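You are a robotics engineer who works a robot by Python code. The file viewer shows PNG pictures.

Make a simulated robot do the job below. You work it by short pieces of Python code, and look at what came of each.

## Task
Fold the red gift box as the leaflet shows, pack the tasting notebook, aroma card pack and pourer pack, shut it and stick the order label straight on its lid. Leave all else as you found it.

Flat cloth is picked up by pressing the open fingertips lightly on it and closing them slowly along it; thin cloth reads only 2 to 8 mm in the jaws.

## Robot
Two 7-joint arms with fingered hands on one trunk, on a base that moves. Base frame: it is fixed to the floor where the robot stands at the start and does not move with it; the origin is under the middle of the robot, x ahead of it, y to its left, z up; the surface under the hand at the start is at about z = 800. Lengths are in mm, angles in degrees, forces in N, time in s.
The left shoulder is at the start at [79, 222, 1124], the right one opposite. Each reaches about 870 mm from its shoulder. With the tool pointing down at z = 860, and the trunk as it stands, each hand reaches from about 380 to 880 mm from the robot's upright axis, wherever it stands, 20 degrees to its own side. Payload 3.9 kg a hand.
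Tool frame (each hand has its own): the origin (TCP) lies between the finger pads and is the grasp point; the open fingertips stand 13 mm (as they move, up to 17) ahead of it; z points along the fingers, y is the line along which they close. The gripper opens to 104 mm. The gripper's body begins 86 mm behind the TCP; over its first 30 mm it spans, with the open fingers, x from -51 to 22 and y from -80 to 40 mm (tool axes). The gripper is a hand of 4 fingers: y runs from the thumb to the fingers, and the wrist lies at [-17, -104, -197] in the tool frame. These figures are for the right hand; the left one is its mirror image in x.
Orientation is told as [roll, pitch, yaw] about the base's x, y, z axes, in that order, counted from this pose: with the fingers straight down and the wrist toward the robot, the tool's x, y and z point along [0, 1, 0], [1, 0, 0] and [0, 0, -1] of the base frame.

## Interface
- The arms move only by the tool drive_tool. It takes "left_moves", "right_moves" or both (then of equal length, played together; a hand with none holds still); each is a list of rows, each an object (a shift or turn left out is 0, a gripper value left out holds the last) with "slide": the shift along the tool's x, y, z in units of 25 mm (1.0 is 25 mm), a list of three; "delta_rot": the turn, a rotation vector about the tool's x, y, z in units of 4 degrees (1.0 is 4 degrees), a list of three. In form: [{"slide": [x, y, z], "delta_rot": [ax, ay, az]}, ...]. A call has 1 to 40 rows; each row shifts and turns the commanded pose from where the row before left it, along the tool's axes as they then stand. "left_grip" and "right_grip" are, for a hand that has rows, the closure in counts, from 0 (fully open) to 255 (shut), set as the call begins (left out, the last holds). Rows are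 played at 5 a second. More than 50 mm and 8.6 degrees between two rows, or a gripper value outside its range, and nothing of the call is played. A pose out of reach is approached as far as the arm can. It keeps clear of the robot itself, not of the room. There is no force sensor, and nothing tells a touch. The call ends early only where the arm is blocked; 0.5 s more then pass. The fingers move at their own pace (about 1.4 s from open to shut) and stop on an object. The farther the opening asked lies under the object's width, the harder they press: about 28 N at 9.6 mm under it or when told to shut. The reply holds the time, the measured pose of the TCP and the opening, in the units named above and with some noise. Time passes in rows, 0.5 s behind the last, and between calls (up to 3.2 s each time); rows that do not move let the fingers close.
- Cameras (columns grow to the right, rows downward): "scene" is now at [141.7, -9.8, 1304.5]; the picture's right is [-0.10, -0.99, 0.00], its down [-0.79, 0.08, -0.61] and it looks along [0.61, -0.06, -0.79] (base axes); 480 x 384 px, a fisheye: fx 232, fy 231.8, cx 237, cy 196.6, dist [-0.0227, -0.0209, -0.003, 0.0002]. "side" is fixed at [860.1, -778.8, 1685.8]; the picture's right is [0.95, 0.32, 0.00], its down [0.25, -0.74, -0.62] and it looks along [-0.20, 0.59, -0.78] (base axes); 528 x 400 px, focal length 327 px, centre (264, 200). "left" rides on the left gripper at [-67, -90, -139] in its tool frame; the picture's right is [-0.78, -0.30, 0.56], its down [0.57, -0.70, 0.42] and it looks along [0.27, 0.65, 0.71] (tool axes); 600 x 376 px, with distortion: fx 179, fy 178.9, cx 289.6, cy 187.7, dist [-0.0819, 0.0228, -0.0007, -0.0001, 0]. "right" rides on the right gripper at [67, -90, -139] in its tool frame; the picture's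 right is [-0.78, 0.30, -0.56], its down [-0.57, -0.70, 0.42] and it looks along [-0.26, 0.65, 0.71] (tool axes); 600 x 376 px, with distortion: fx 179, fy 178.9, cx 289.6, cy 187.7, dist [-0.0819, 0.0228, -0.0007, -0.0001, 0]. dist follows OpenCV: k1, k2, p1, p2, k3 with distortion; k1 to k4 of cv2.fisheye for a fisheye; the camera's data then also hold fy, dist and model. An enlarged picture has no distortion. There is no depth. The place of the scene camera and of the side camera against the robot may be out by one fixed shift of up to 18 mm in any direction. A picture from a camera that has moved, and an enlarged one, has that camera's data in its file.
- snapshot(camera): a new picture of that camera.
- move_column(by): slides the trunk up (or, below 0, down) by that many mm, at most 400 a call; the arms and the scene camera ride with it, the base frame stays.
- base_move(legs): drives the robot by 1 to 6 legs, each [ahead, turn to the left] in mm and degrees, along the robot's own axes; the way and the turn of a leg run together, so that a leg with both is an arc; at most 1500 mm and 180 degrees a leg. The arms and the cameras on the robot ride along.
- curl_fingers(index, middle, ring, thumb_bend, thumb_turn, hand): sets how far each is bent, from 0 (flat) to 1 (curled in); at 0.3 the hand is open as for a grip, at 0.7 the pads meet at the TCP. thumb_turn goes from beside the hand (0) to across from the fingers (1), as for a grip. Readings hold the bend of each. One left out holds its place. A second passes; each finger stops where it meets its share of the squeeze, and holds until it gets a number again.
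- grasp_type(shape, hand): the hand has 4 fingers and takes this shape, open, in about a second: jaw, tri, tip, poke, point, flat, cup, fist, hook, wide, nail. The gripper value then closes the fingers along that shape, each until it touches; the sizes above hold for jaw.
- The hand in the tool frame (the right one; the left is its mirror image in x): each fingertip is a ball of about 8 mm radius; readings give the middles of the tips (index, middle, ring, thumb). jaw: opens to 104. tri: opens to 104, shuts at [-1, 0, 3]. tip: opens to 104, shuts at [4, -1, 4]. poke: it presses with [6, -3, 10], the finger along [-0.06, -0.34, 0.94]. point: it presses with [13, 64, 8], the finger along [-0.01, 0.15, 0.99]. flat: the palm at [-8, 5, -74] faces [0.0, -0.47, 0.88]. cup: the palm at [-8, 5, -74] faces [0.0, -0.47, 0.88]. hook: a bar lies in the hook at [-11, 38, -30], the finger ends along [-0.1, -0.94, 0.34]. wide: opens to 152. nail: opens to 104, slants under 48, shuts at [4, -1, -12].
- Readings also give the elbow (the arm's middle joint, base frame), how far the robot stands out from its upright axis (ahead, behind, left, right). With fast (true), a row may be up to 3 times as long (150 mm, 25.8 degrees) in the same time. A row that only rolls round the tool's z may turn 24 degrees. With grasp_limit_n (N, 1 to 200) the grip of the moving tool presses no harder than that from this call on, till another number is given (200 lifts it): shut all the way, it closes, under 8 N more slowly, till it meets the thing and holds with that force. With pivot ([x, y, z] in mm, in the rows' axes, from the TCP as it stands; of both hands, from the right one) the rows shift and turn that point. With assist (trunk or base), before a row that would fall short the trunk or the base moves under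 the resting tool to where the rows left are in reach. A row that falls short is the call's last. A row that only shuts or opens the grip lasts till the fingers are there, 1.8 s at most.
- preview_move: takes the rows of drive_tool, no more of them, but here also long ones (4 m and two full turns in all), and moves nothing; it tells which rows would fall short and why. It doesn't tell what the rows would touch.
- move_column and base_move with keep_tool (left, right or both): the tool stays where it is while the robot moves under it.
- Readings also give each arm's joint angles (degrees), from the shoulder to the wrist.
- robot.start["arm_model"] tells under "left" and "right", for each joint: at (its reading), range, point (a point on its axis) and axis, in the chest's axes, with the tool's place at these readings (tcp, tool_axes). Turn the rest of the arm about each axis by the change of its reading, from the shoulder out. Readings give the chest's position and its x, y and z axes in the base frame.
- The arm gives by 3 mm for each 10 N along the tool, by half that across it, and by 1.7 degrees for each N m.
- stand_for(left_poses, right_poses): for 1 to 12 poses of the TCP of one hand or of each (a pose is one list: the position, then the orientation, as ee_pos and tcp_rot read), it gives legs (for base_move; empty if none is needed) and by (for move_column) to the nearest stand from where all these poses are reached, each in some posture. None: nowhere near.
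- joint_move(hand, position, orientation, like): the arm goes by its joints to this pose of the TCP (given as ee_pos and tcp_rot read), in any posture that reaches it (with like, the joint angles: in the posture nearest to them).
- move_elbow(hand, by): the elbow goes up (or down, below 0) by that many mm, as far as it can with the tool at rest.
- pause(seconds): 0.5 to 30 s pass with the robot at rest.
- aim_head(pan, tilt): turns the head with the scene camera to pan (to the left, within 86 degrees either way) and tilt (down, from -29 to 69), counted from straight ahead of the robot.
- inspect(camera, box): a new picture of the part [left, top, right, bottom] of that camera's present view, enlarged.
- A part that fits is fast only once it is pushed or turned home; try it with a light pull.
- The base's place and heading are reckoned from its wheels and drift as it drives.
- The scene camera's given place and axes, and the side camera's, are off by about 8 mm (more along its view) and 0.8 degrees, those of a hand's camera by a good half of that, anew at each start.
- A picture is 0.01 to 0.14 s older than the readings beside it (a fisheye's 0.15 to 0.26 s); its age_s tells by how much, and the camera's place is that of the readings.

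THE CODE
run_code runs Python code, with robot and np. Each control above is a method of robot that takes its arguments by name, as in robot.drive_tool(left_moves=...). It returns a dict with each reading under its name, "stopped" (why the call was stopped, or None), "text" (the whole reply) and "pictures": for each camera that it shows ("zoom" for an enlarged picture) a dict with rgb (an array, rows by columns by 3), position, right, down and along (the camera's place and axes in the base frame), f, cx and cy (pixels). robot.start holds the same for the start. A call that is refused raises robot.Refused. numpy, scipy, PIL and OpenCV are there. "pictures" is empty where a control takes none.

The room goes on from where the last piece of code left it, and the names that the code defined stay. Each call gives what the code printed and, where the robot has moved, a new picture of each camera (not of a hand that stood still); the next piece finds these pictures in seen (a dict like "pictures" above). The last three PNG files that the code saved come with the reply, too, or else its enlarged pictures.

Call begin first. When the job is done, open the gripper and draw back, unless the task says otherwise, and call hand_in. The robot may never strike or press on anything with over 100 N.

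Request:
begin()

```text
The code runs in /workdir/runs/start0.
t: 0.0
left_ee_pos: [508.5, 281.2, 1067.4]
left_tcp_rot: [-0.1, 0.0, 0.2]
left_gripper_width: 103.9
left_shape: jaw
left_bend: [0.3, 0.3, 0.3, 0.3, 0.98]
left_fingertips: [[-12.1, 59.3, 3.7], [11.3, 61.1, 3.6], [34.3, 59.9, 0.5], [-0.1, -60.1, 1.3]]
left_joint angles: [27.2, 71.8, 0.1, 132.7, 66.9, -96.2, 47.4]
left_elbow: [182.1, 486.4, 1064.7]
right_ee_pos: [519.8, -134.3, 1035.9]
right_tcp_rot: [0.0, 0.0, -0.1]
right_gripper_width: 103.4
right_shape: jaw
right_bend: [0.3, 0.3, 0.3, 0.3, 0.98]
right_fingertips: [[11.5, 58.9, 2.6], [-11.7, 60.0, 4.1], [-34.4, 58.7, 0.1], [-0.1, -60.1, 1.0]]
right_joint angles: [56.9, 62.8, -27.3, 115.2, -118.4, 96.4, -129.5]
right_elbow: [277.6, -432.0, 1100.3]
trunk travel left (down, up): [-575.0, 365.0]
robot x, y, heading: [1.9, 1.3, -0.0]
stands out: [598.0, 235.0, 566.0, 514.0]
chest position: [-0.3, -0.6, 1122.1]
chest axes: [[1.0, 0.0, -0.0002], [0.0, 1.0, 0.0], [0.0002, 0.0, 1.0]]
head pan, tilt: [-6.0, 52.5]
at 0 s; pictures: scene, right, left, side
```

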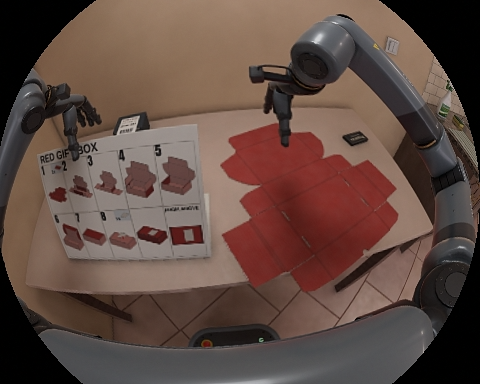

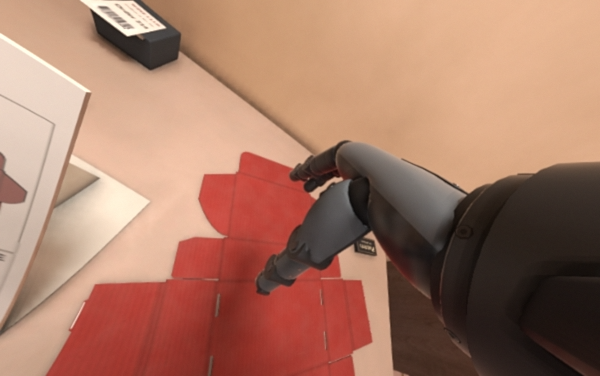

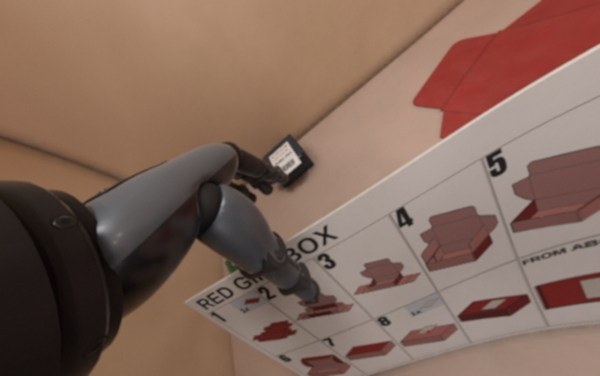

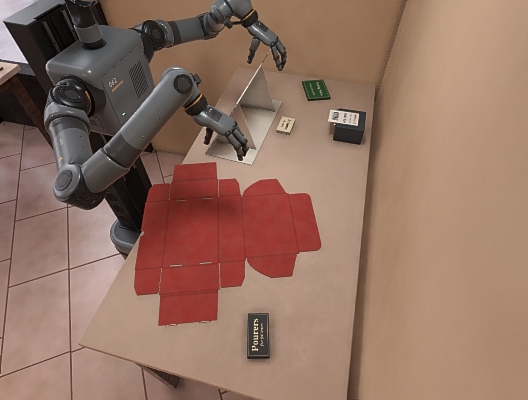

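```python
from PIL import Image
import cv2, time
def zoom(cam, box, name):
    r = robot.inspect(camera=cam, box=box)
    p = r['pictures']['zoom']
    Image.fromarray(p['rgb']).save(name)
    return p
p=zoom('scene',[30,120,130,200],'a.png')
print(p['rgb'].shape, {k:v for k,v in p.items() if k!='rgb'})
p=zoom('scene',[110,120,210,200],'b.png')
p=zoom('scene',[40,185,215,270],'c.png')
print(robot.start.keys())
print({k:{kk:vv for kk,vv in v.items() if kk!='rgb'} for k,v in robot.start['pictures'].items()})
```

```text
(480, 480, 3) {'position': array([ 141.7,   -9.8, 1304.5]), 'right': array([-1.046e-01, -9.945e-01,  1.000e-04]), 'down': array([-0.7889,  0.0829, -0.609 ]), 'along': array([ 0.6056, -0.0637, -0.7932]), 'f': 504.3, 'cx': 732.2, 'cy': 369.9, 'age_s': 0.223}
dict_keys(['stopped', 'text', 't', 'left_ee_pos', 'left_tcp_rot', 'left_gripper_width', 'left_shape', 'left_bend', 'left_fingertips', 'left_joint angles', 'left_elbow', 'right_ee_pos', 'right_tcp_rot', 'right_gripper_width', 'right_shape', 'right_bend', 'right_fingertips', 'right_joint angles', 'right_elbow', 'trunk travel left (down, up)', 'robot x, y, heading', 'stands out', 'chest position', 'chest axes', 'head pan, tilt', 'pictures', 'arm_model'])
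{'scene': {'position': array([ 141.7,   -9.8, 1304.5]), 'right': array([-1.046e-01, -9.945e-01,  1.000e-04]), 'down': array([-0.7889,  0.0829, -0.609 ]), 'along': array([ 0.6056, -0.0637, -0.7932]), 'f': 232.0, 'cx': 237.0, 'cy': 196.6, 'fy': 231.8, 'dist': array([-0.0227, -0.0209, -0.003 ,  0.0002]), 'model': 'fisheye', 'age_s': 0.223}, 'right': {'position': array([ 430.4,  -67.6, 1176.4]), 'right': array([ 0.2956, -0.7761,  0.5571]), 'down': array([-0.7017, -0.5721, -0.4245]), 'along': array([ 0.6482, -0.2655, -0.7137]), 'f': 179.0, 'cx': 289.6, 'cy': 187.7, 'fy': 178.9, 'dist': array([-0.0819,  0.0228, -0.0007, -0.0001,  0.    ]), 'model': 'radial', 'age_s': 0.108}, 'left': {'position': array([ 418.4,  213.2, 1204.8]), 'right': array([-0.2956, -0.7769, -0.5561]), 'down': array([-0.7005,  0.572 , -0.4268]), 'along': array([ 0.6495,  0.2634, -0.7133]), 'f': 179.0, 'cx': 289.6, 'cy': 187.7, 'fy': 178.9, 'dist': array([-0.0819,  0.0228, -0.0007, -0.0001,  0.    ]), 'model': 'radial', 'age_s': 0.115}, 'side': {'position': array([ 860.1, -778.8, 1685.8]), 'right': array([0.9484, 0.3172, 0.    ]), 'down': array([ 0.2487, -0.7436, -0.6207]), 'along': array([-0.1969,  0.5887, -0.784 ]), 'f': 326.7, 'cx': 264.0, 'cy': 200.0, 'age_s': 0.121}}
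at 0 s; pictures: a.png, b.png, c.png
```

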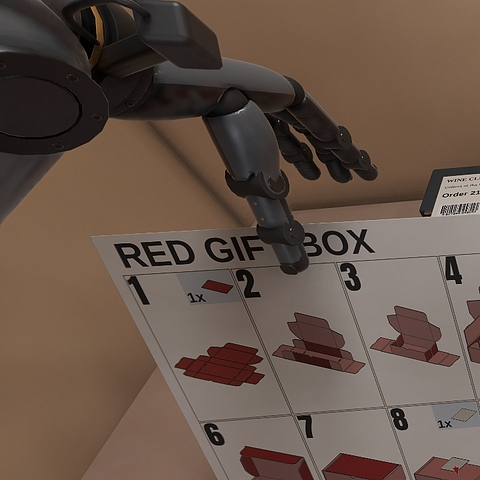

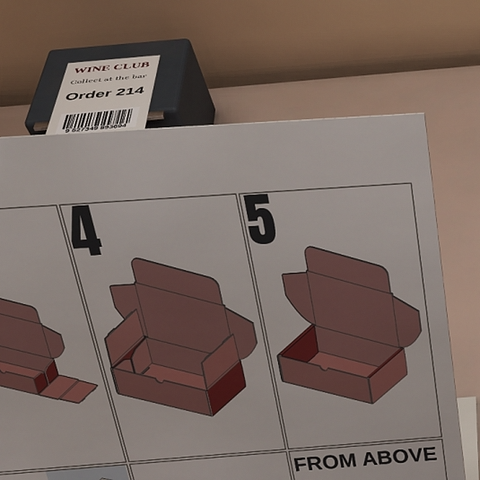

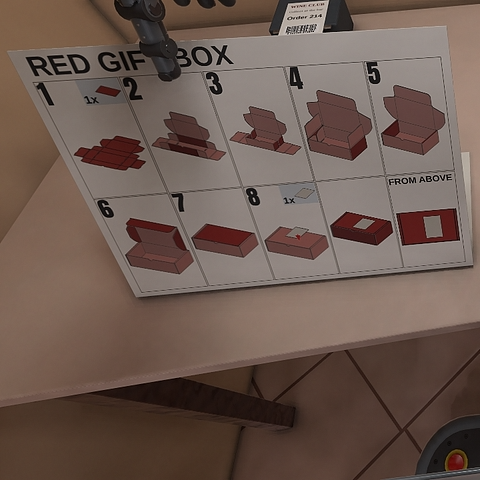

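```python
def zs(cam, boxes, name, scale=1):
    ims=[]
    for b in boxes:
        r = robot.inspect(camera=cam, box=b)
        im=r['pictures']['zoom']['rgb']
        ims.append(im)
    h=max(i.shape[0] for i in ims)
    ims=[np.pad(i,((0,h-i.shape[0]),(0,0),(0,0))) for i in ims]
    im=np.hstack(ims)
    if scale!=1: im=cv2.resize(im,None,fx=scale,fy=scale,interpolation=cv2.INTER_CUBIC)
    Image.fromarray(im).save(name)
zs('scene',[[42,172,72,208],[66,168,100,204],[93,165,127,201]],'a.png')
zs('scene',[[122,157,162,202],[157,153,199,198],[56,216,90,254]],'b.png')
zs('scene',[[78,216,112,254],[106,212,142,254],[165,205,209,253]],'c.png')
```

```text
at 0 s; pictures: a.png, b.png, c.png
```

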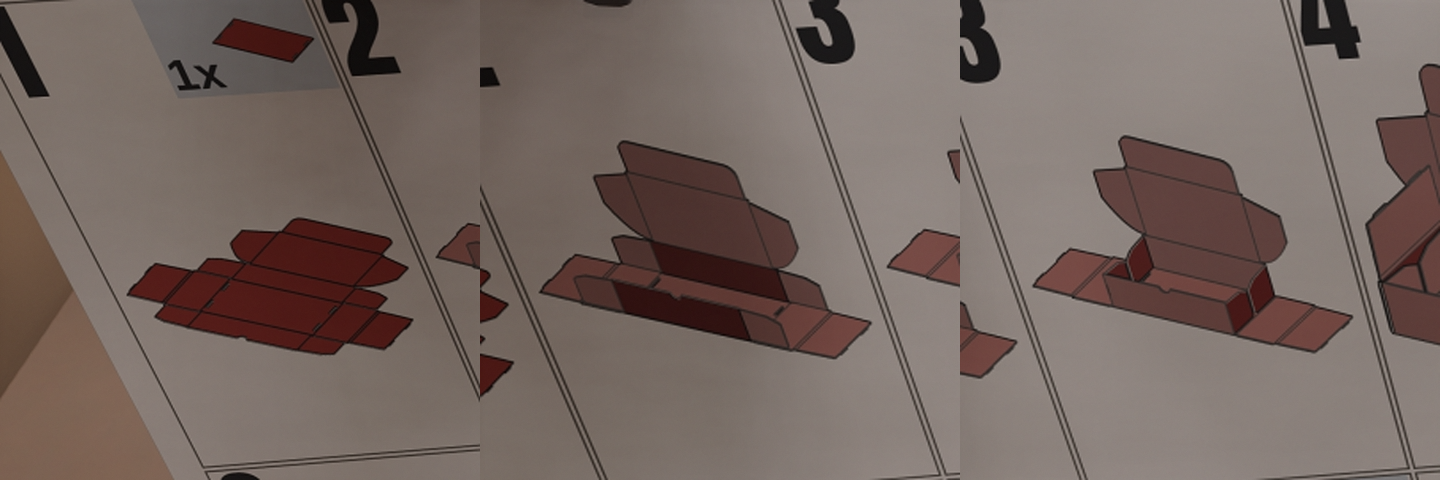

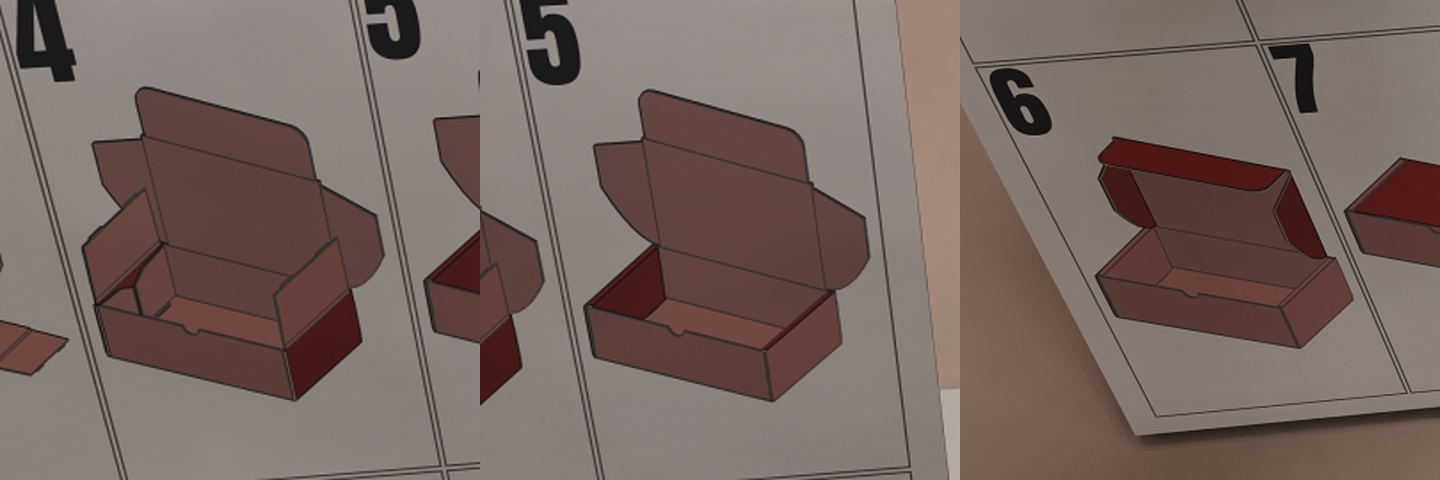

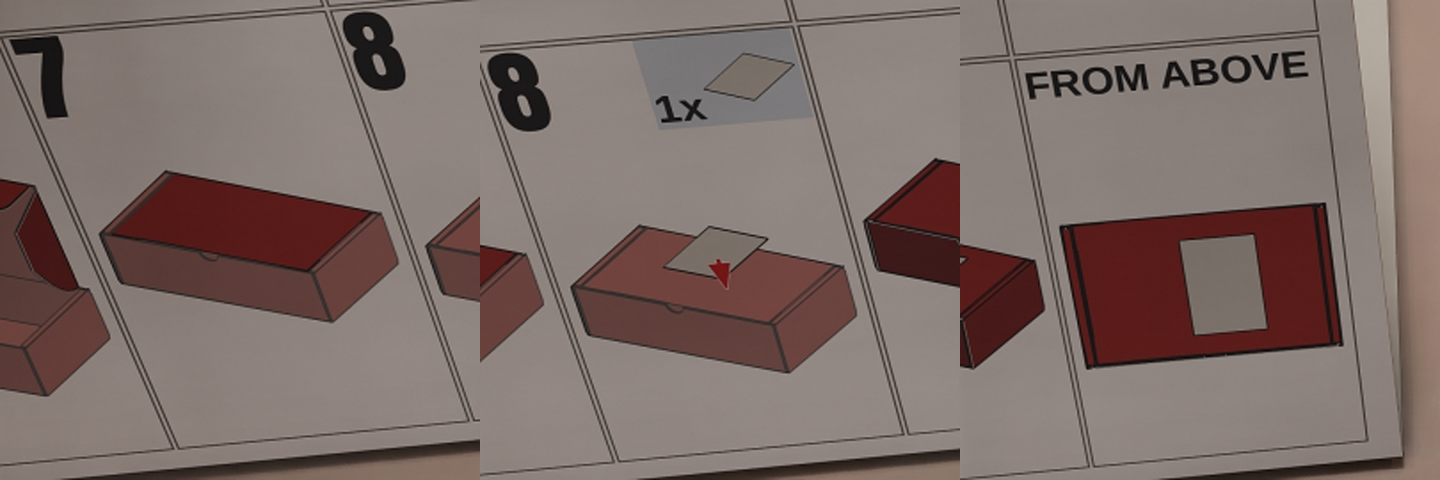

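```python
zs('side',[[120,150,330,335],[260,65,380,165]],'a.png',1.5)
zs('scene',[[210,110,410,300],[215,200,330,300]],'b.png',1.5)
zs('scene',[[134,215,172,252],[160,200,212,255]],'c.png',1.5)
print(robot.start['arm_model'])
```

```text
{'left': {'at': [27.22, 71.84, 0.13, 132.74, 66.94, -96.2, 47.4], 'range': [[-66.0, 170.0], [-23.0, 147.0], [-147.0, 147.0], [2.0, 144.0], [-164.0, 164.0], [-115.0, 115.0], [-172.0, 172.0]], 'point': [[69.8, 153.5, 0.1], [79.2, 222.3, 2.3], [102.2, 303.1, -19.5], [182.2, 487.6, -57.1], [257.5, 425.6, 0.1], [403.2, 298.0, 141.5], [436.4, 298.0, 97.6]], 'axis': [[0.0, -0.9553, -0.2956], [0.8892, -0.1352, 0.4371], [-0.2646, -0.9313, 0.2504], [0.3753, -0.3386, -0.8628], [-0.4729, 0.7307, -0.4924], [-0.5865, -0.6781, -0.443], [-0.6027, -0.0001, 0.798]], 'slides': [False, False, False, False, False, False, False], 'tcp': [507.9, 281.1, -55.0], 'tool_axes': [[-0.0013, 1.0, -0.0009], [1.0, 0.0013, 0.0011], [0.0011, -0.0009, -1.0]]}, 'right': {'at': [56.95, 62.8, -27.29, 115.19, -118.37, 96.38, -129.46], 'range': [[-66.0, 170.0], [-23.0, 147.0], [-147.0, 147.0], [2.0, 144.0], [-164.0, 164.0], [-115.0, 115.0], [-172.0, 172.0]], 'point': [[69.8, -153.6, 0.1], [87.0, -220.3, 9.0], [137.9, -289.3, -4.3], [279.2, -436.2, -22.0], [352.4, -368.0, 30.7], [415.8, -151.1, 110.8], [448.9, -151.0, 66.9]], 'axis': [[0.0, -0.9554, 0.2955], [-0.5453, -0.2477, -0.8008], [0.5864, -0.7954, -0.1533], [-0.2823, -0.378, 0.8817], [0.4375, 0.7672, 0.469], [-0.617, 0.6356, -0.4641], [0.6015, 0.0006, -0.7989]], 'slides': [False, False, False, False, False, False, False], 'tcp': [520.1, -134.1, -85.8], 'tool_axes': [[-0.0004, 1.0, 0.0005], [1.0, 0.0004, -0.0004], [-0.0004, 0.0005, -1.0]]}}
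at 0 s; pictures: a.png, b.png, c.png
```

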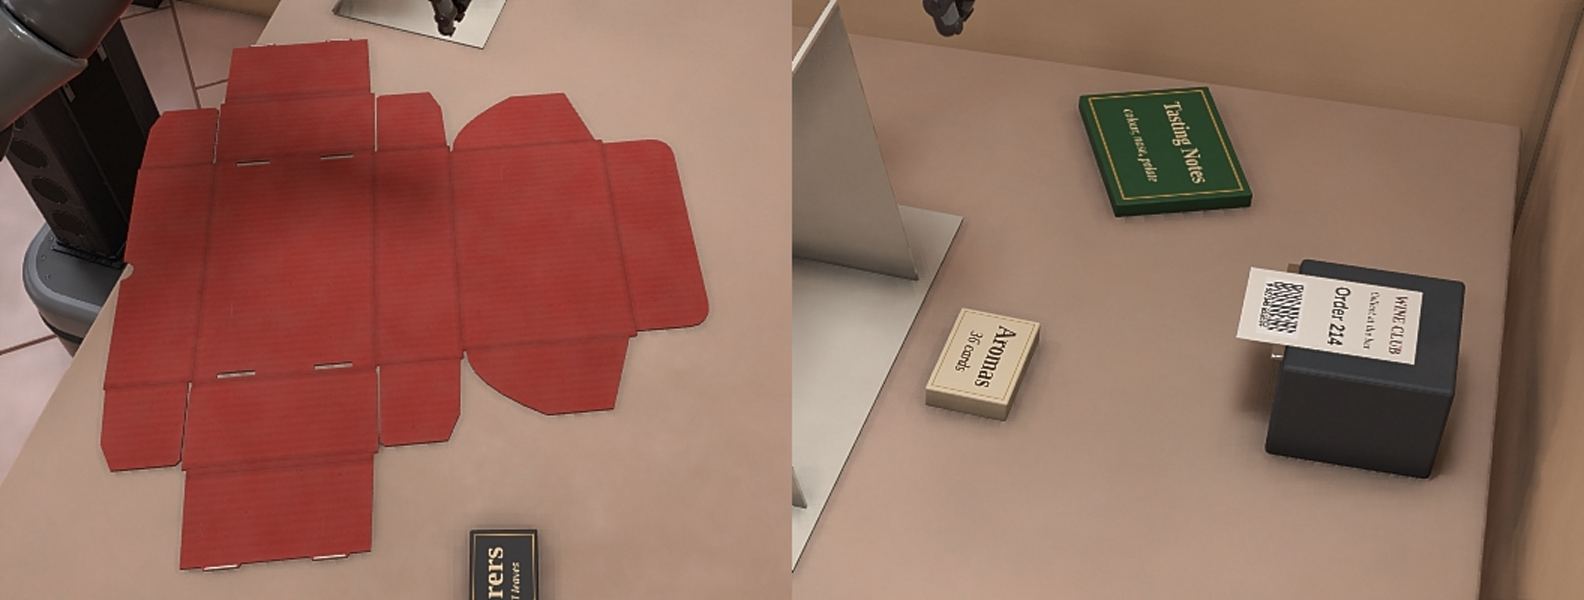

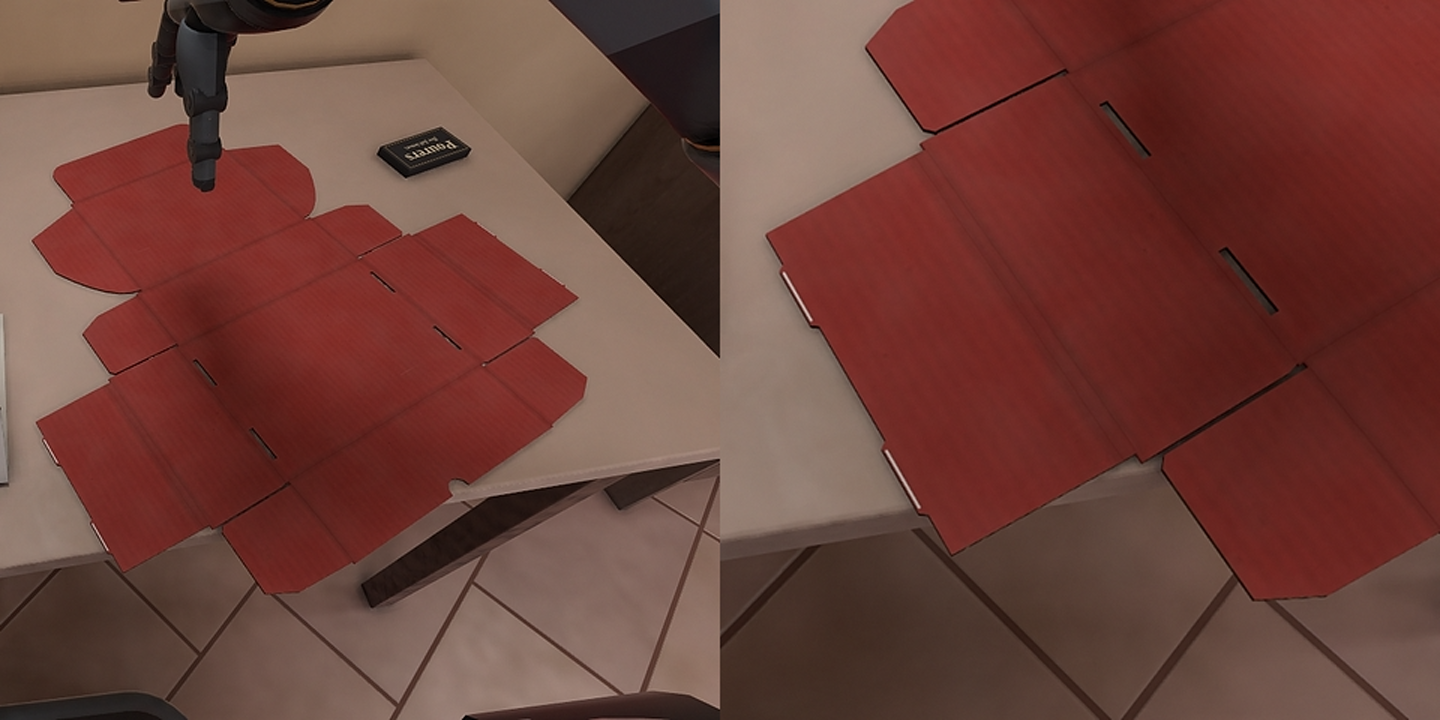

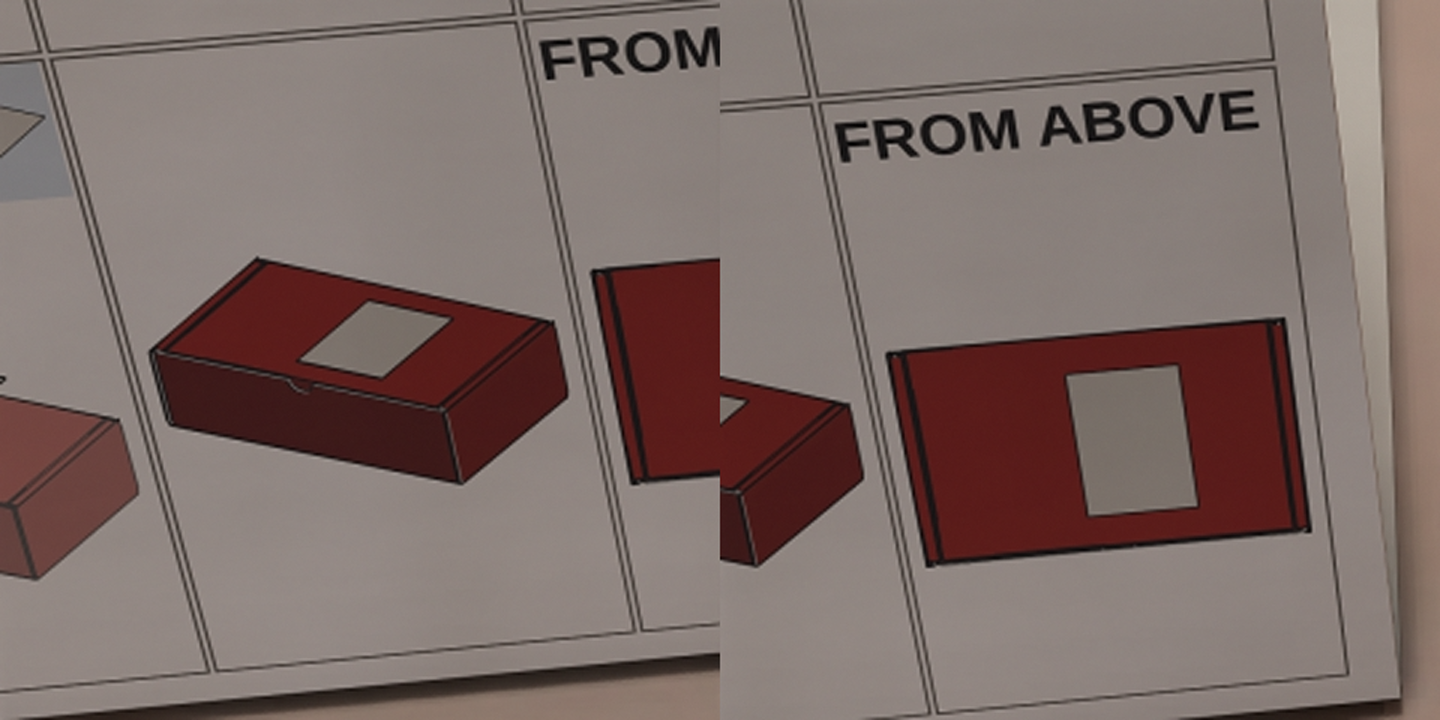

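```python
from scipy.spatial.transform import Rotation as Rot
from scipy.optimize import least_squares
from PIL import ImageDraw
np.set_printoptions(precision=1, suppress=True, linewidth=160)
def proj(p, X):
    X=np.asarray(X,float); d=X-p['position']
    x=d@p['right']; y=d@p['down']; z=d@p['along']
    fx=p['f']; fy=p.get('fy',fx); m=p.get('model')
    if m=='fisheye':
        r=np.hypot(x,y); th=np.arctan2(r,z); k=p['dist']
        td=th*(1+k[0]*th**2+k[1]*th**4+k[2]*th**6+k[3]*th**8)
        s=td/np.maximum(r,1e-9); u=x*s; v=y*s
    else:
        z=np.where(z>1e-3,z,1e-3)
        u=x/z; v=y/z
        if m=='radial':
            k1,k2,p1,p2,k3=p['dist']; r2=u*u+v*v
            s=1+k1*r2+k2*r2**2+k3*r2**3
            u,v=u*s+2*p1*u*v+p2*(r2+2*u*u), v*s+p1*(r2+2*v*v)+2*p2*u*v
    return np.stack([fx*u+p['cx'],fy*v+p['cy']],-1)
def ray(p,uv):
    uv=np.asarray(uv,float).reshape(-1,1,2)
    K=np.array([[p['f'],0,p['cx']],[0,p.get('fy',p['f']),p['cy']],[0,0,1]])
    m=p.get('model')
    if m=='fisheye': n=cv2.fisheye.undistortPoints(uv,K,np.array(p['dist'],float))
    elif m=='radial': n=cv2.undistortPointsIter(uv,K,np.array(p['dist'],float),None,None,(3,100,1e-9))
    else: n=(uv-[p['cx'],p['cy']])/[K[0,0],K[1,1]]
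    n=n.reshape(-1,2)
    d=n[:,:1]*p['right']+n[:,1:]*p['down']+p['along']
    return d/np.linalg.norm(d,axis=1,keepdims=True)
def onz(p,uv,z):
    d=ray(p,uv); t=(z-p['position'][2])/d[:,2]
    return p['position']+d*t[:,None]
def tri(obs):
    A=np.zeros((3,3));b=np.zeros(3);L=[]
    for p,uv in obs:
        d=ray(p,uv)[0]; M=np.eye(3)-np.outer(d,d); A+=M; b+=M@p['position']; L.append((M,p['position']))
    X=np.linalg.solve(A,b)
    return X,[float(np.linalg.norm(M@(X-c))) for M,c in L]
def ortho(p,z,xr,yr,s=1.0,grid=50,org=(0,0),ang=0):
    # picture: up = +x, left=+y in frame (org, ang)
    H=int((xr[1]-xr[0])*s);W=int((yr[1]-yr[0])*s)
    xx=xr[1]-(np.arange(H))/s; yy=yr[1]-(np.arange(W))/s
    X,Y=np.meshgrid(xx,yy,indexing='ij'); c,sn=np.cos(np.radians(ang)),np.sin(np.radians(ang))
    P=np.stack([org[0]+c*X-sn*Y,org[1]+sn*X+c*Y,np.full_like(X,z)],-1)
    uv=proj(p,P).astype(np.float32)
    im=cv2.remap(p['rgb'],uv[...,0],uv[...,1],cv2.INTER_CUBIC)
    im=np.ascontiguousarray(im)
    if grid:
        ov=im.copy()
        for x in range(int(np.ceil(xr[0]/grid))*grid,int(xr[1]),grid):
            r=int(round((xr[1]-x)*s)); cv2.line(ov,(0,r),(W,r),(0,255,255),1); cv2.putText(im,str(x),(2,r-2),0,0.4,(255,255,0),1); cv2.putText(ov,str(x),(2,r-2),0,0.4,(255,255,0),1)
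        for y in range(int(np.ceil(yr[0]/grid))*grid,int(yr[1]),grid):
            r=int(round((yr[1]-y)*s)); cv2.line(ov,(r,0),(r,H),(0,255,255),1); cv2.putText(im,str(y),(r+2,12),0,0.4,(255,255,0),1); cv2.putText(ov,str(y),(r+2,12),0,0.4,(255,255,0),1)
        im=cv2.addWeighted(im,0.75,ov,0.25,0)
    return im
def save(im,name): Image.fromarray(im).save(name)
def Z(cam,box): return robot.inspect(camera=cam,box=box)['pictures']['zoom']
S0=robot.start['pictures']
zsd=Z('side',[120,150,330,335]); zsc=Z('scene',[210,110,410,300])
save(ortho(S0['side'],800,(200,1100),(-700,700),1.0),'a.png')
save(ortho(zsd,800,(200,950),(-600,150),1.3),'b.png')
save(ortho(zsc,800,(200,950),(-600,150),1.3),'c.png')
```

```text
at 0 s; pictures: a.png, b.png, c.png
```

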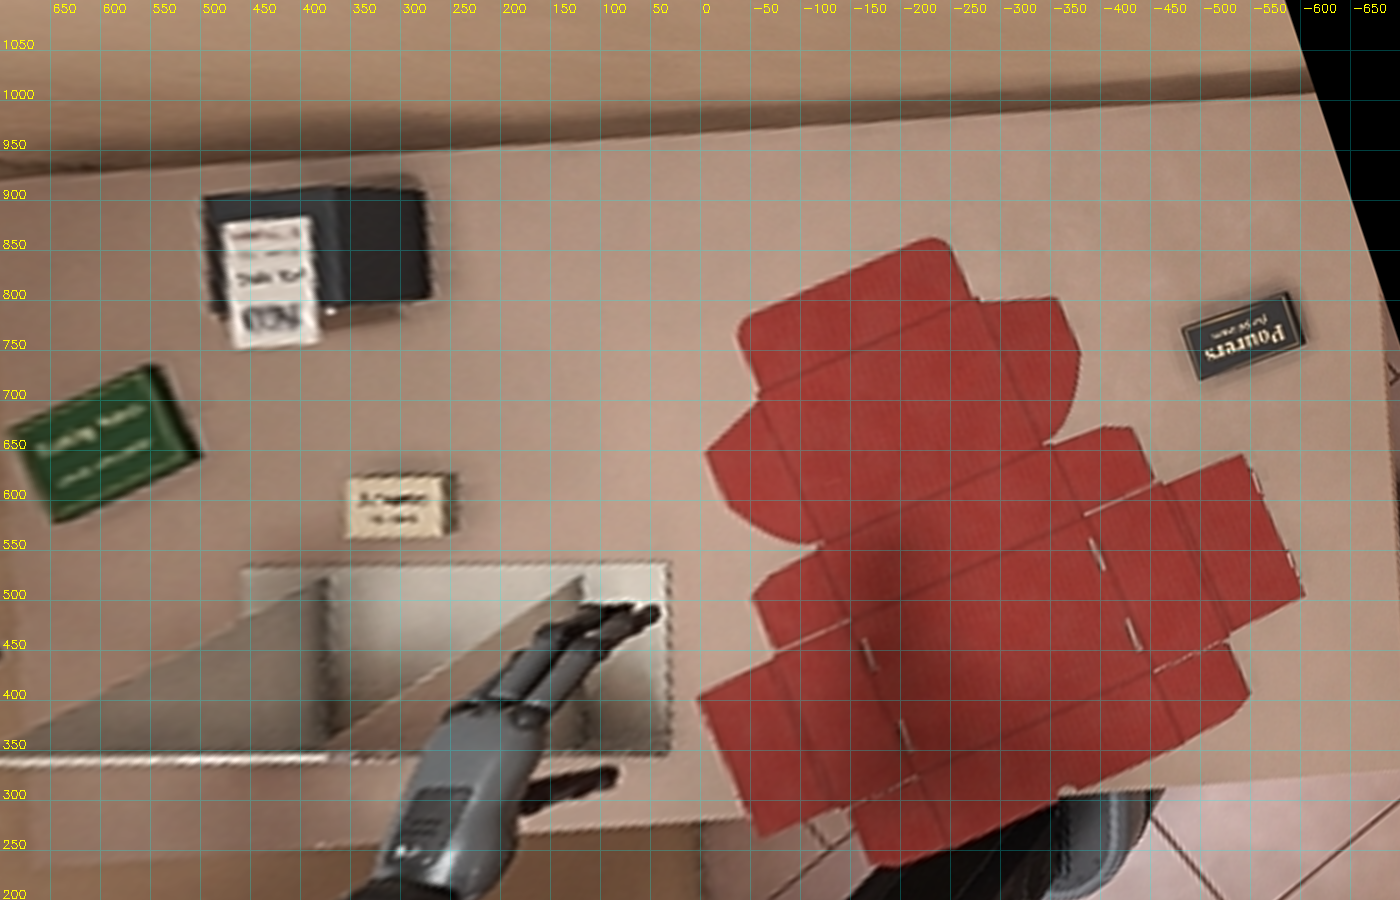

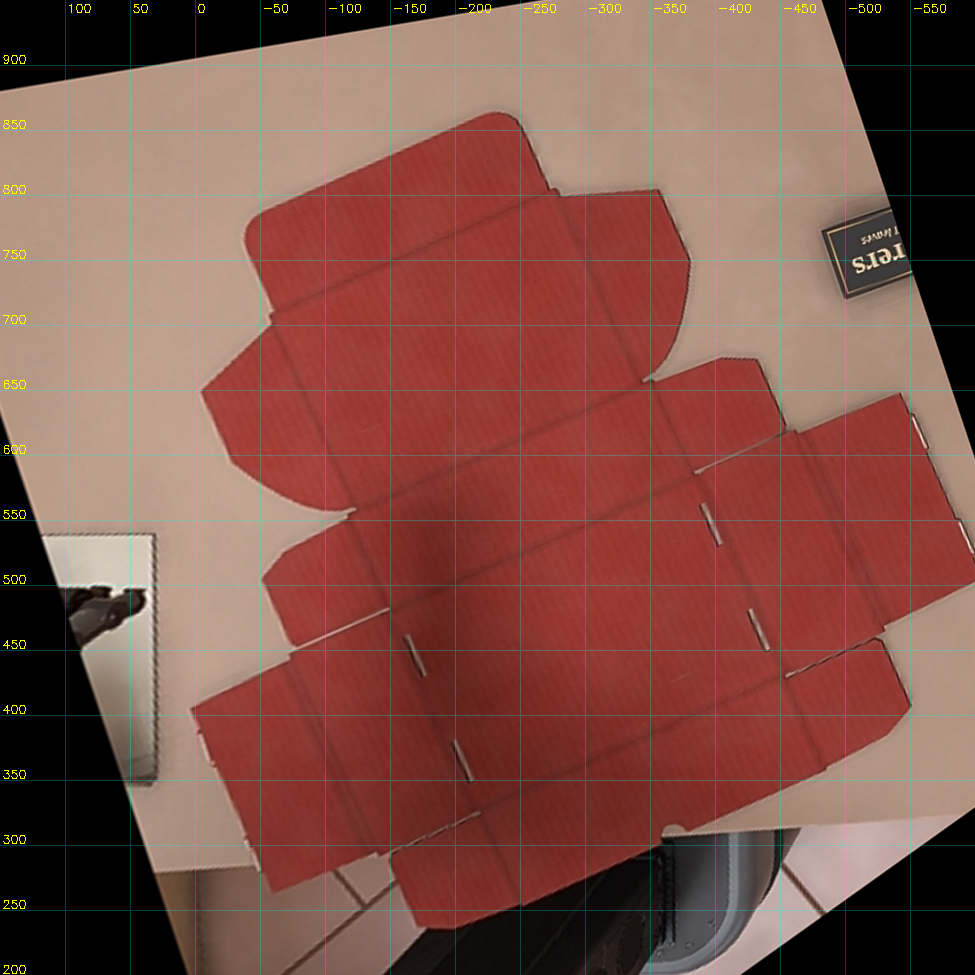

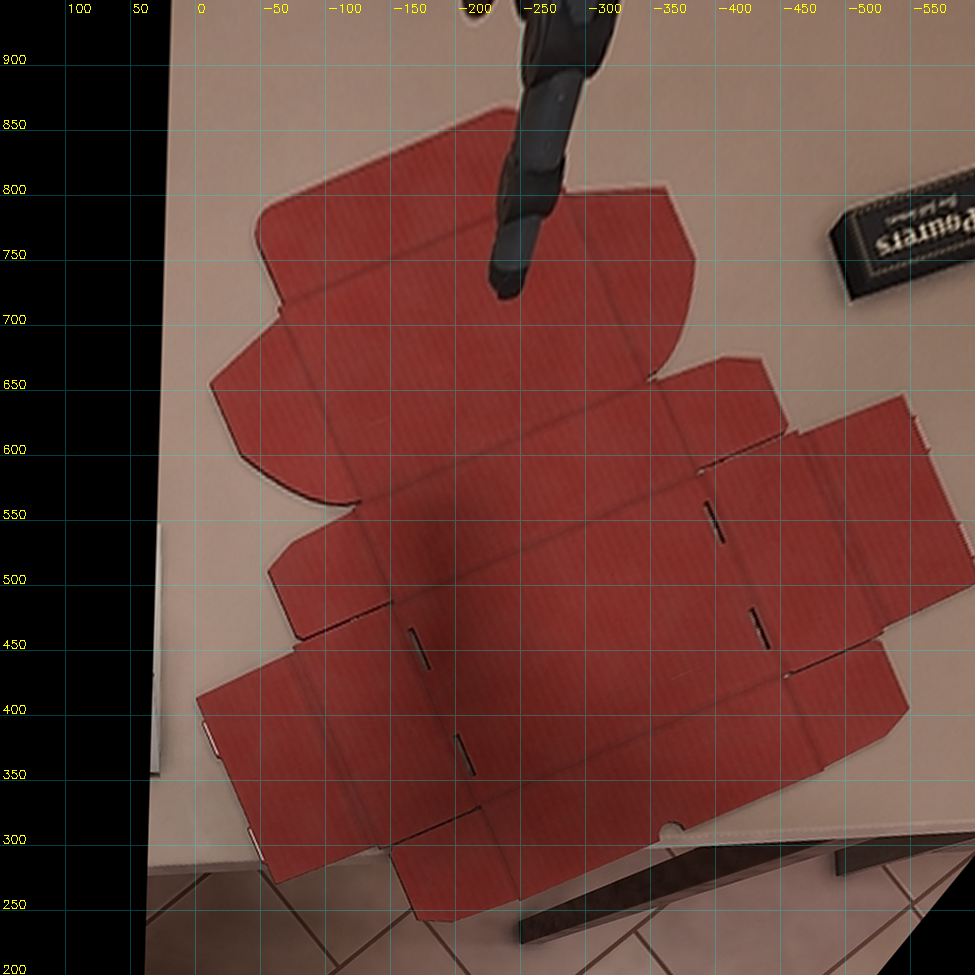

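```python
zsd=Z('side',[120,150,330,335])
save(ortho(zsd,802,(-190,430),(-330,330),2.0,grid=20,org=(456,-302),ang=23.7),'a.png')
z2=Z('scene',[215,200,300,285])
save(ortho(z2,802,(-190,120),(60,330),4.0,grid=10,org=(459,-304),ang=23.2),'b.png')
z3=Z('side',[150,250,230,330])
save(z3['rgb'],'c.png')
```

```text
at 0 s; pictures: a.png, b.png, c.png
```

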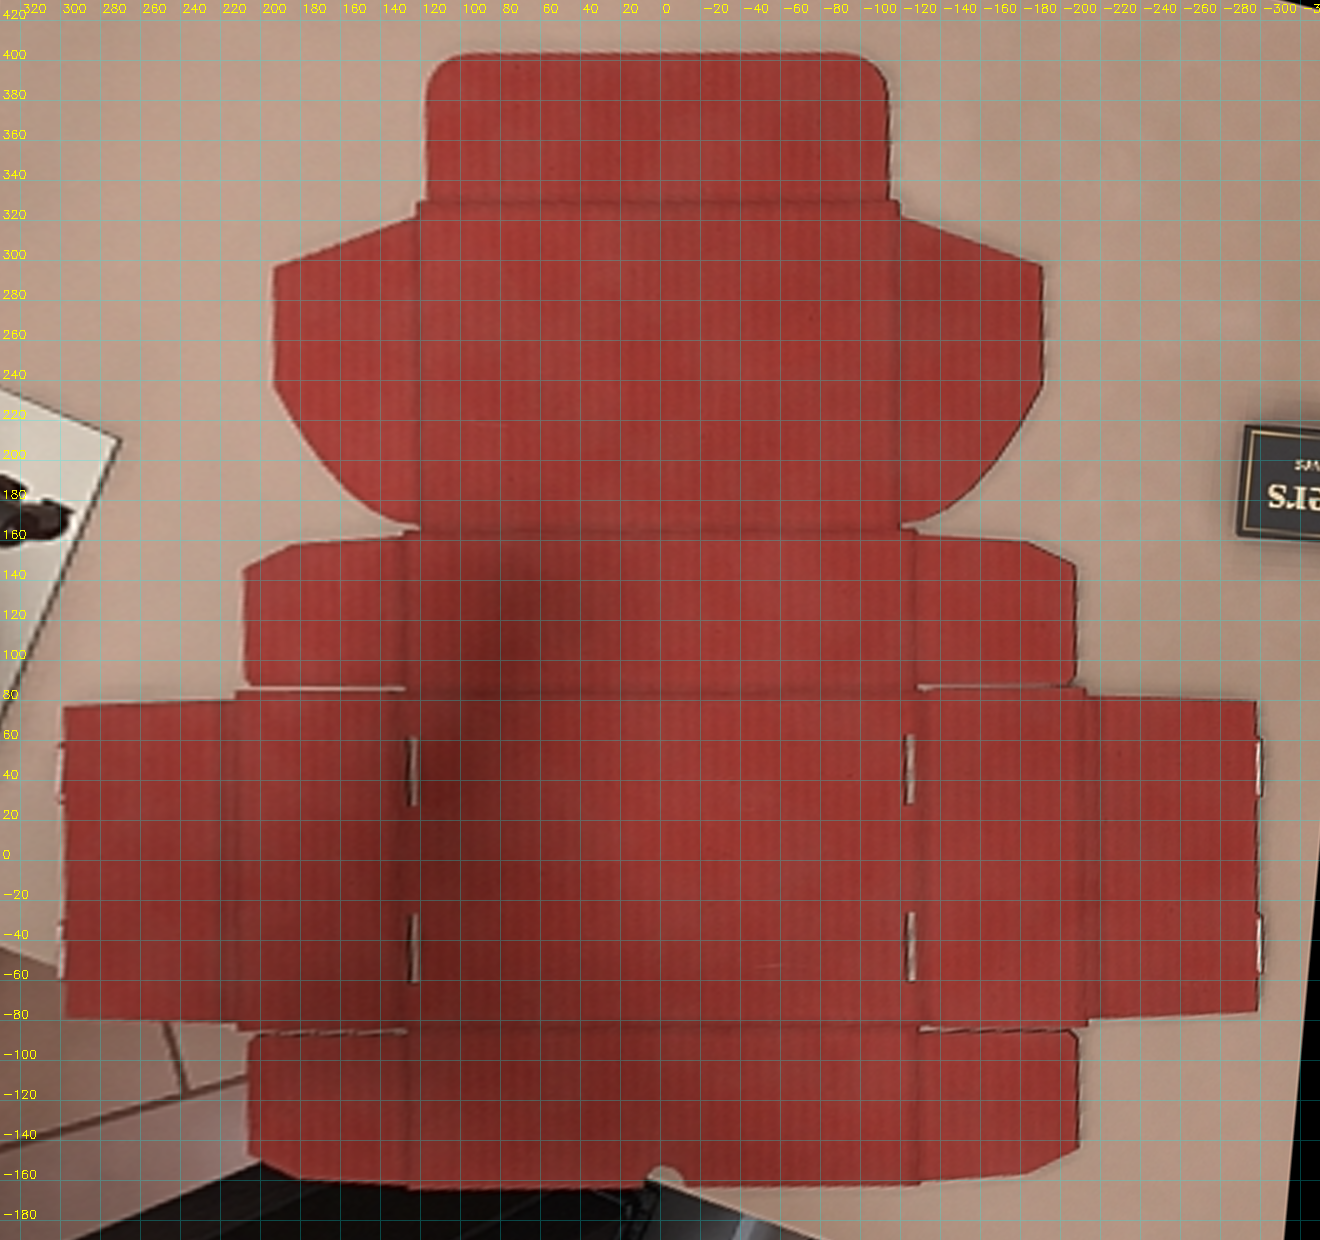

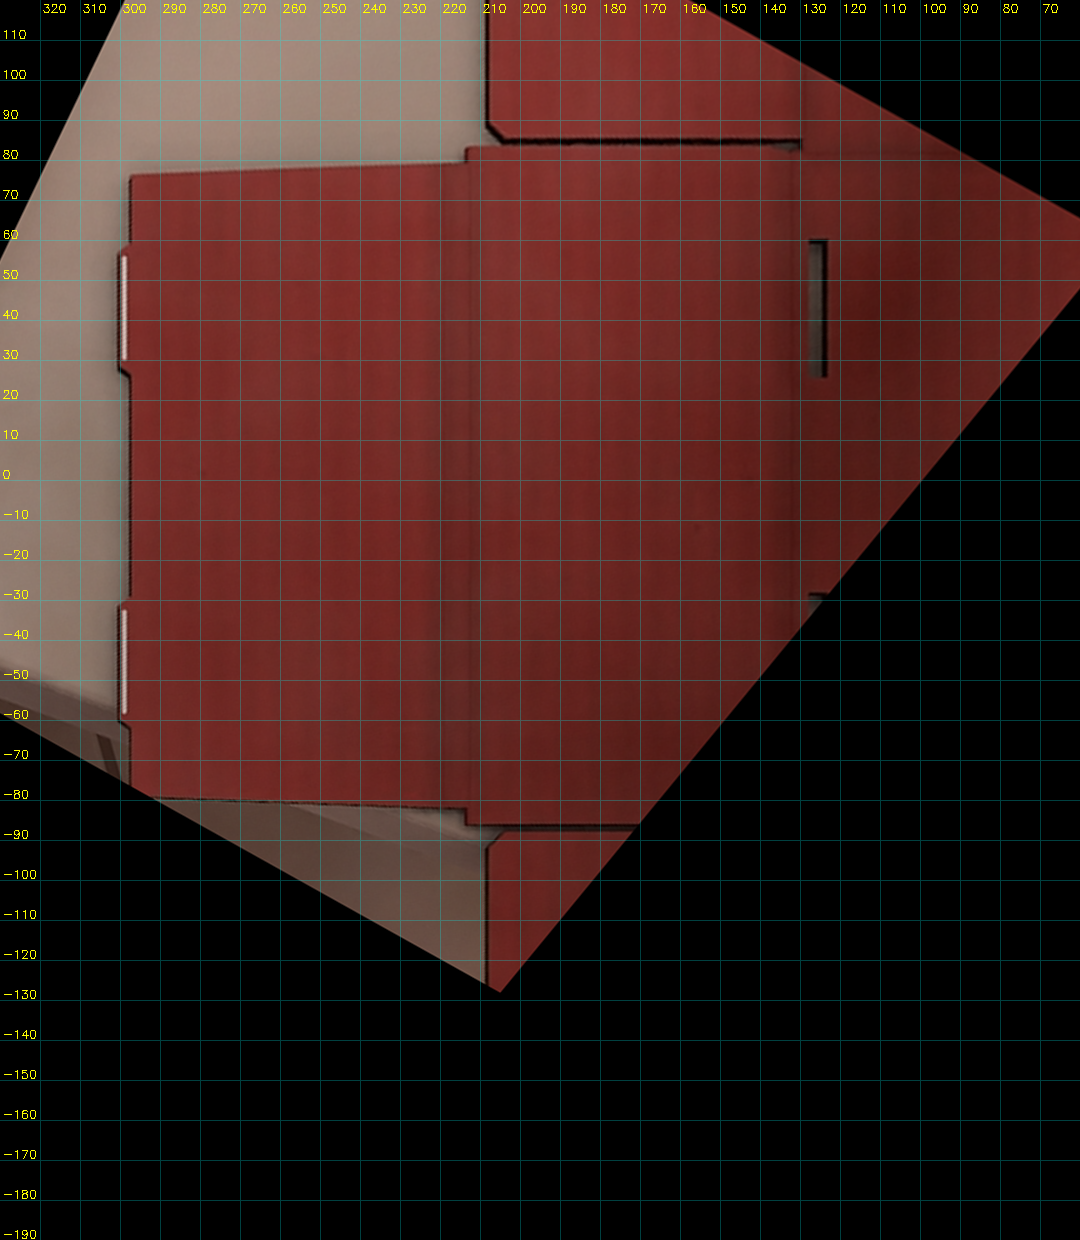

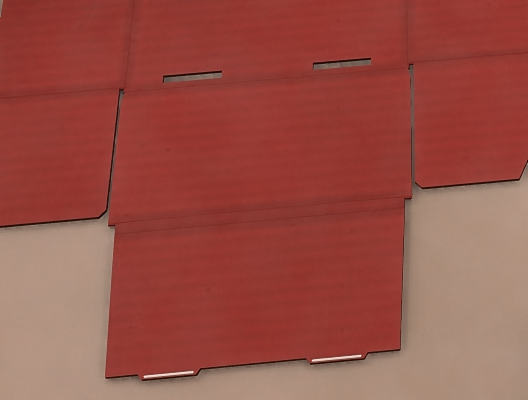

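```python
R0=np.array([[0,1,0],[1,0,0],[0,0,-1.]]).T
def rpy2R(r): return Rot.from_euler('xyz',r,degrees=True).as_matrix()@R0
def R2rpy(R): return Rot.from_matrix(R@R0.T).as_euler('xyz',degrees=True)
def rv(axis,deg): 
    a=np.asarray(axis,float); return Rot.from_rotvec(a/np.linalg.norm(a)*np.radians(deg)).as_matrix()
ST={'r':robot.start}
def upd(r):
    if 'left_ee_pos' in r: ST['r']=r
    if r.get('stopped'): print('STOPPED:',r['stopped'])
    return r
def meas(h): 
    r=ST['r']; return np.array(r[h+'_ee_pos'],float), rpy2R(r[h+'_tcp_rot'])
def tips(h):
    p,R=meas(h); return p+np.array(ST['r'][h+'_fingertips'])@R.T
print(tri([(S0['scene'],(197,124)),(S0['right'],(90,92))]))
print(onz(S0['scene'],[(197,124),(37,149)],1020))
ims=[]
for pan,tilt in [(-70,45),(60,45),(-30,65)]:
    r=upd(robot.aim_head(pan=pan,tilt=tilt)); ims.append(r['pictures']['scene']['rgb'])
print(r['text'])
save(np.hstack(ims),'a.png')
```

```text
(array([ 496. ,   26.3, 1067.7]), [1.014200307350632, 1.0142003073507078])
[[ 565.5   32.8 1020. ]
 [ 599.3  541.7 1020. ]]
Traceback (most recent call last):
  File "code6", line 20, in <module>
    r=upd(robot.aim_head(pan=pan,tilt=tilt)); ims.append(r['pictures']['scene']['rgb'])
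                                                         ~~~~~~~~~~~~~^^^^^^^^^
KeyError: 'scene'
at 2 s; pictures: scene, side
```

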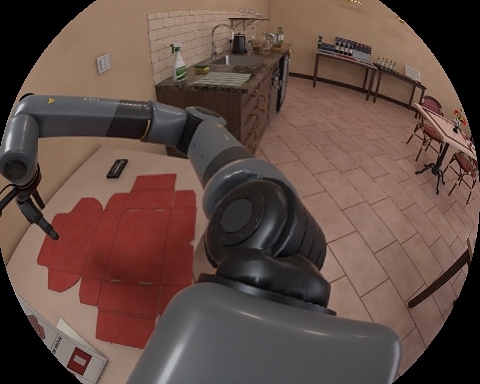

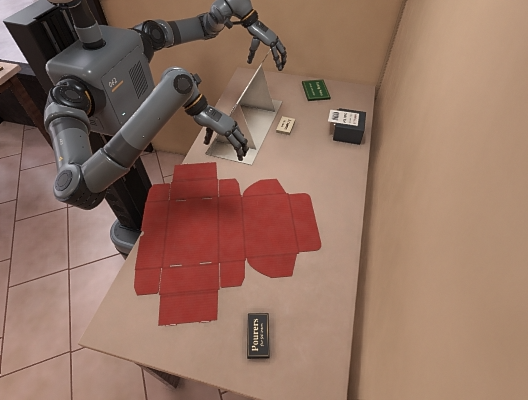

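```python
r=upd(robot.move_column(by=120)); print(r['text'])
def snap(c): return robot.snapshot(camera=c)['pictures'][c]
ims=[];LK={}
for pan,tilt in [(-86,40),(86,40),(0,69)]:
    r=upd(robot.aim_head(pan=pan,tilt=tilt)); p=snap('scene'); LK[pan]=p; ims.append(p['rgb'])
save(np.hstack(ims),'a.png')
print(r['text'])
```

```text
t: 3.8
left_ee_pos: [509.9, 280.3, 1186.5]
left_tcp_rot: [-0.1, 0.0, 0.2]
left_gripper_width: 103.9
left_shape: jaw
left_bend: [0.3, 0.3, 0.3, 0.3, 0.98]
left_fingertips: [[-12.1, 59.3, 3.7], [11.3, 61.1, 3.6], [34.3, 59.9, 0.5], [-0.1, -60.1, 1.3]]
left_joint angles: [27.1, 71.8, 0.1, 132.8, 66.8, -96.2, 47.4]
left_elbow: [180.7, 489.3, 1184.4]
right_ee_pos: [520.8, -134.3, 1155.8]
right_tcp_rot: [0.0, 0.1, -0.1]
right_gripper_width: 103.4
right_shape: jaw
right_bend: [0.3, 0.3, 0.3, 0.3, 0.98]
right_fingertips: [[11.5, 58.9, 2.6], [-11.7, 60.0, 4.1], [-34.8, 60.1, 0.7], [-0.1, -60.1, 1.0]]
right_joint angles: [56.8, 62.8, -27.3, 115.3, -118.5, 96.4, -129.4]
right_elbow: [278.4, -437.2, 1220.9]
trunk travel left (down, up): [-695.0, 245.0]
robot x, y, heading: [1.9, 1.3, -0.0]
stands out: [598.0, 235.0, 566.0, 514.0]
chest position: [0.6, -0.1, 1242.5]
chest axes: [[1.0, 0.0, -0.0005], [0.0, 1.0, 0.0], [0.0005, 0.0, 1.0]]
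head pan, tilt: [-69.9, 45.0]
t: 10.0
left_ee_pos: [507.9, 280.6, 1186.5]
left_tcp_rot: [-0.1, 0.0, 0.2]
left_gripper_width: 103.9
left_shape: jaw
left_bend: [0.3, 0.3, 0.3, 0.3, 0.98]
left_fingertips: [[-12.1, 59.3, 3.7], [11.3, 61.1, 3.6], [34.3, 59.9, 0.5], [-0.1, -60.1, 1.3]]
left_joint angles: [27.2, 71.8, 0.1, 132.7, 66.9, -96.2, 47.4]
left_elbow: [180.7, 489.3, 1184.4]
right_ee_pos: [520.0, -134.5, 1156.0]
right_tcp_rot: [0.0, 0.1, -0.1]
right_gripper_width: 103.4
right_shape: jaw
right_bend: [0.3, 0.3, 0.3, 0.3, 0.98]
right_fingertips: [[11.5, 58.9, 2.6], [-11.7, 60.0, 4.1], [-34.8, 60.1, 0.7], [-0.1, -60.1, 1.0]]
right_joint angles: [56.9, 62.8, -27.3, 115.2, -118.4, 96.4, -129.5]
right_elbow: [280.3, -436.6, 1221.6]
trunk travel left (down, up): [-695.0, 245.0]
robot x, y, heading: [1.9, 1.3, -0.0]
stands out: [598.0, 235.0, 566.0, 514.0]
chest position: [0.2, -0.1, 1242.6]
chest axes: [[1.0, 0.0, -0.0002], [0.0, 1.0, 0.0], [0.0002, 0.0, 1.0]]
head pan, tilt: [0.0, 68.7]
at 10 s; pictures: scene, right, left, side, a.png
```

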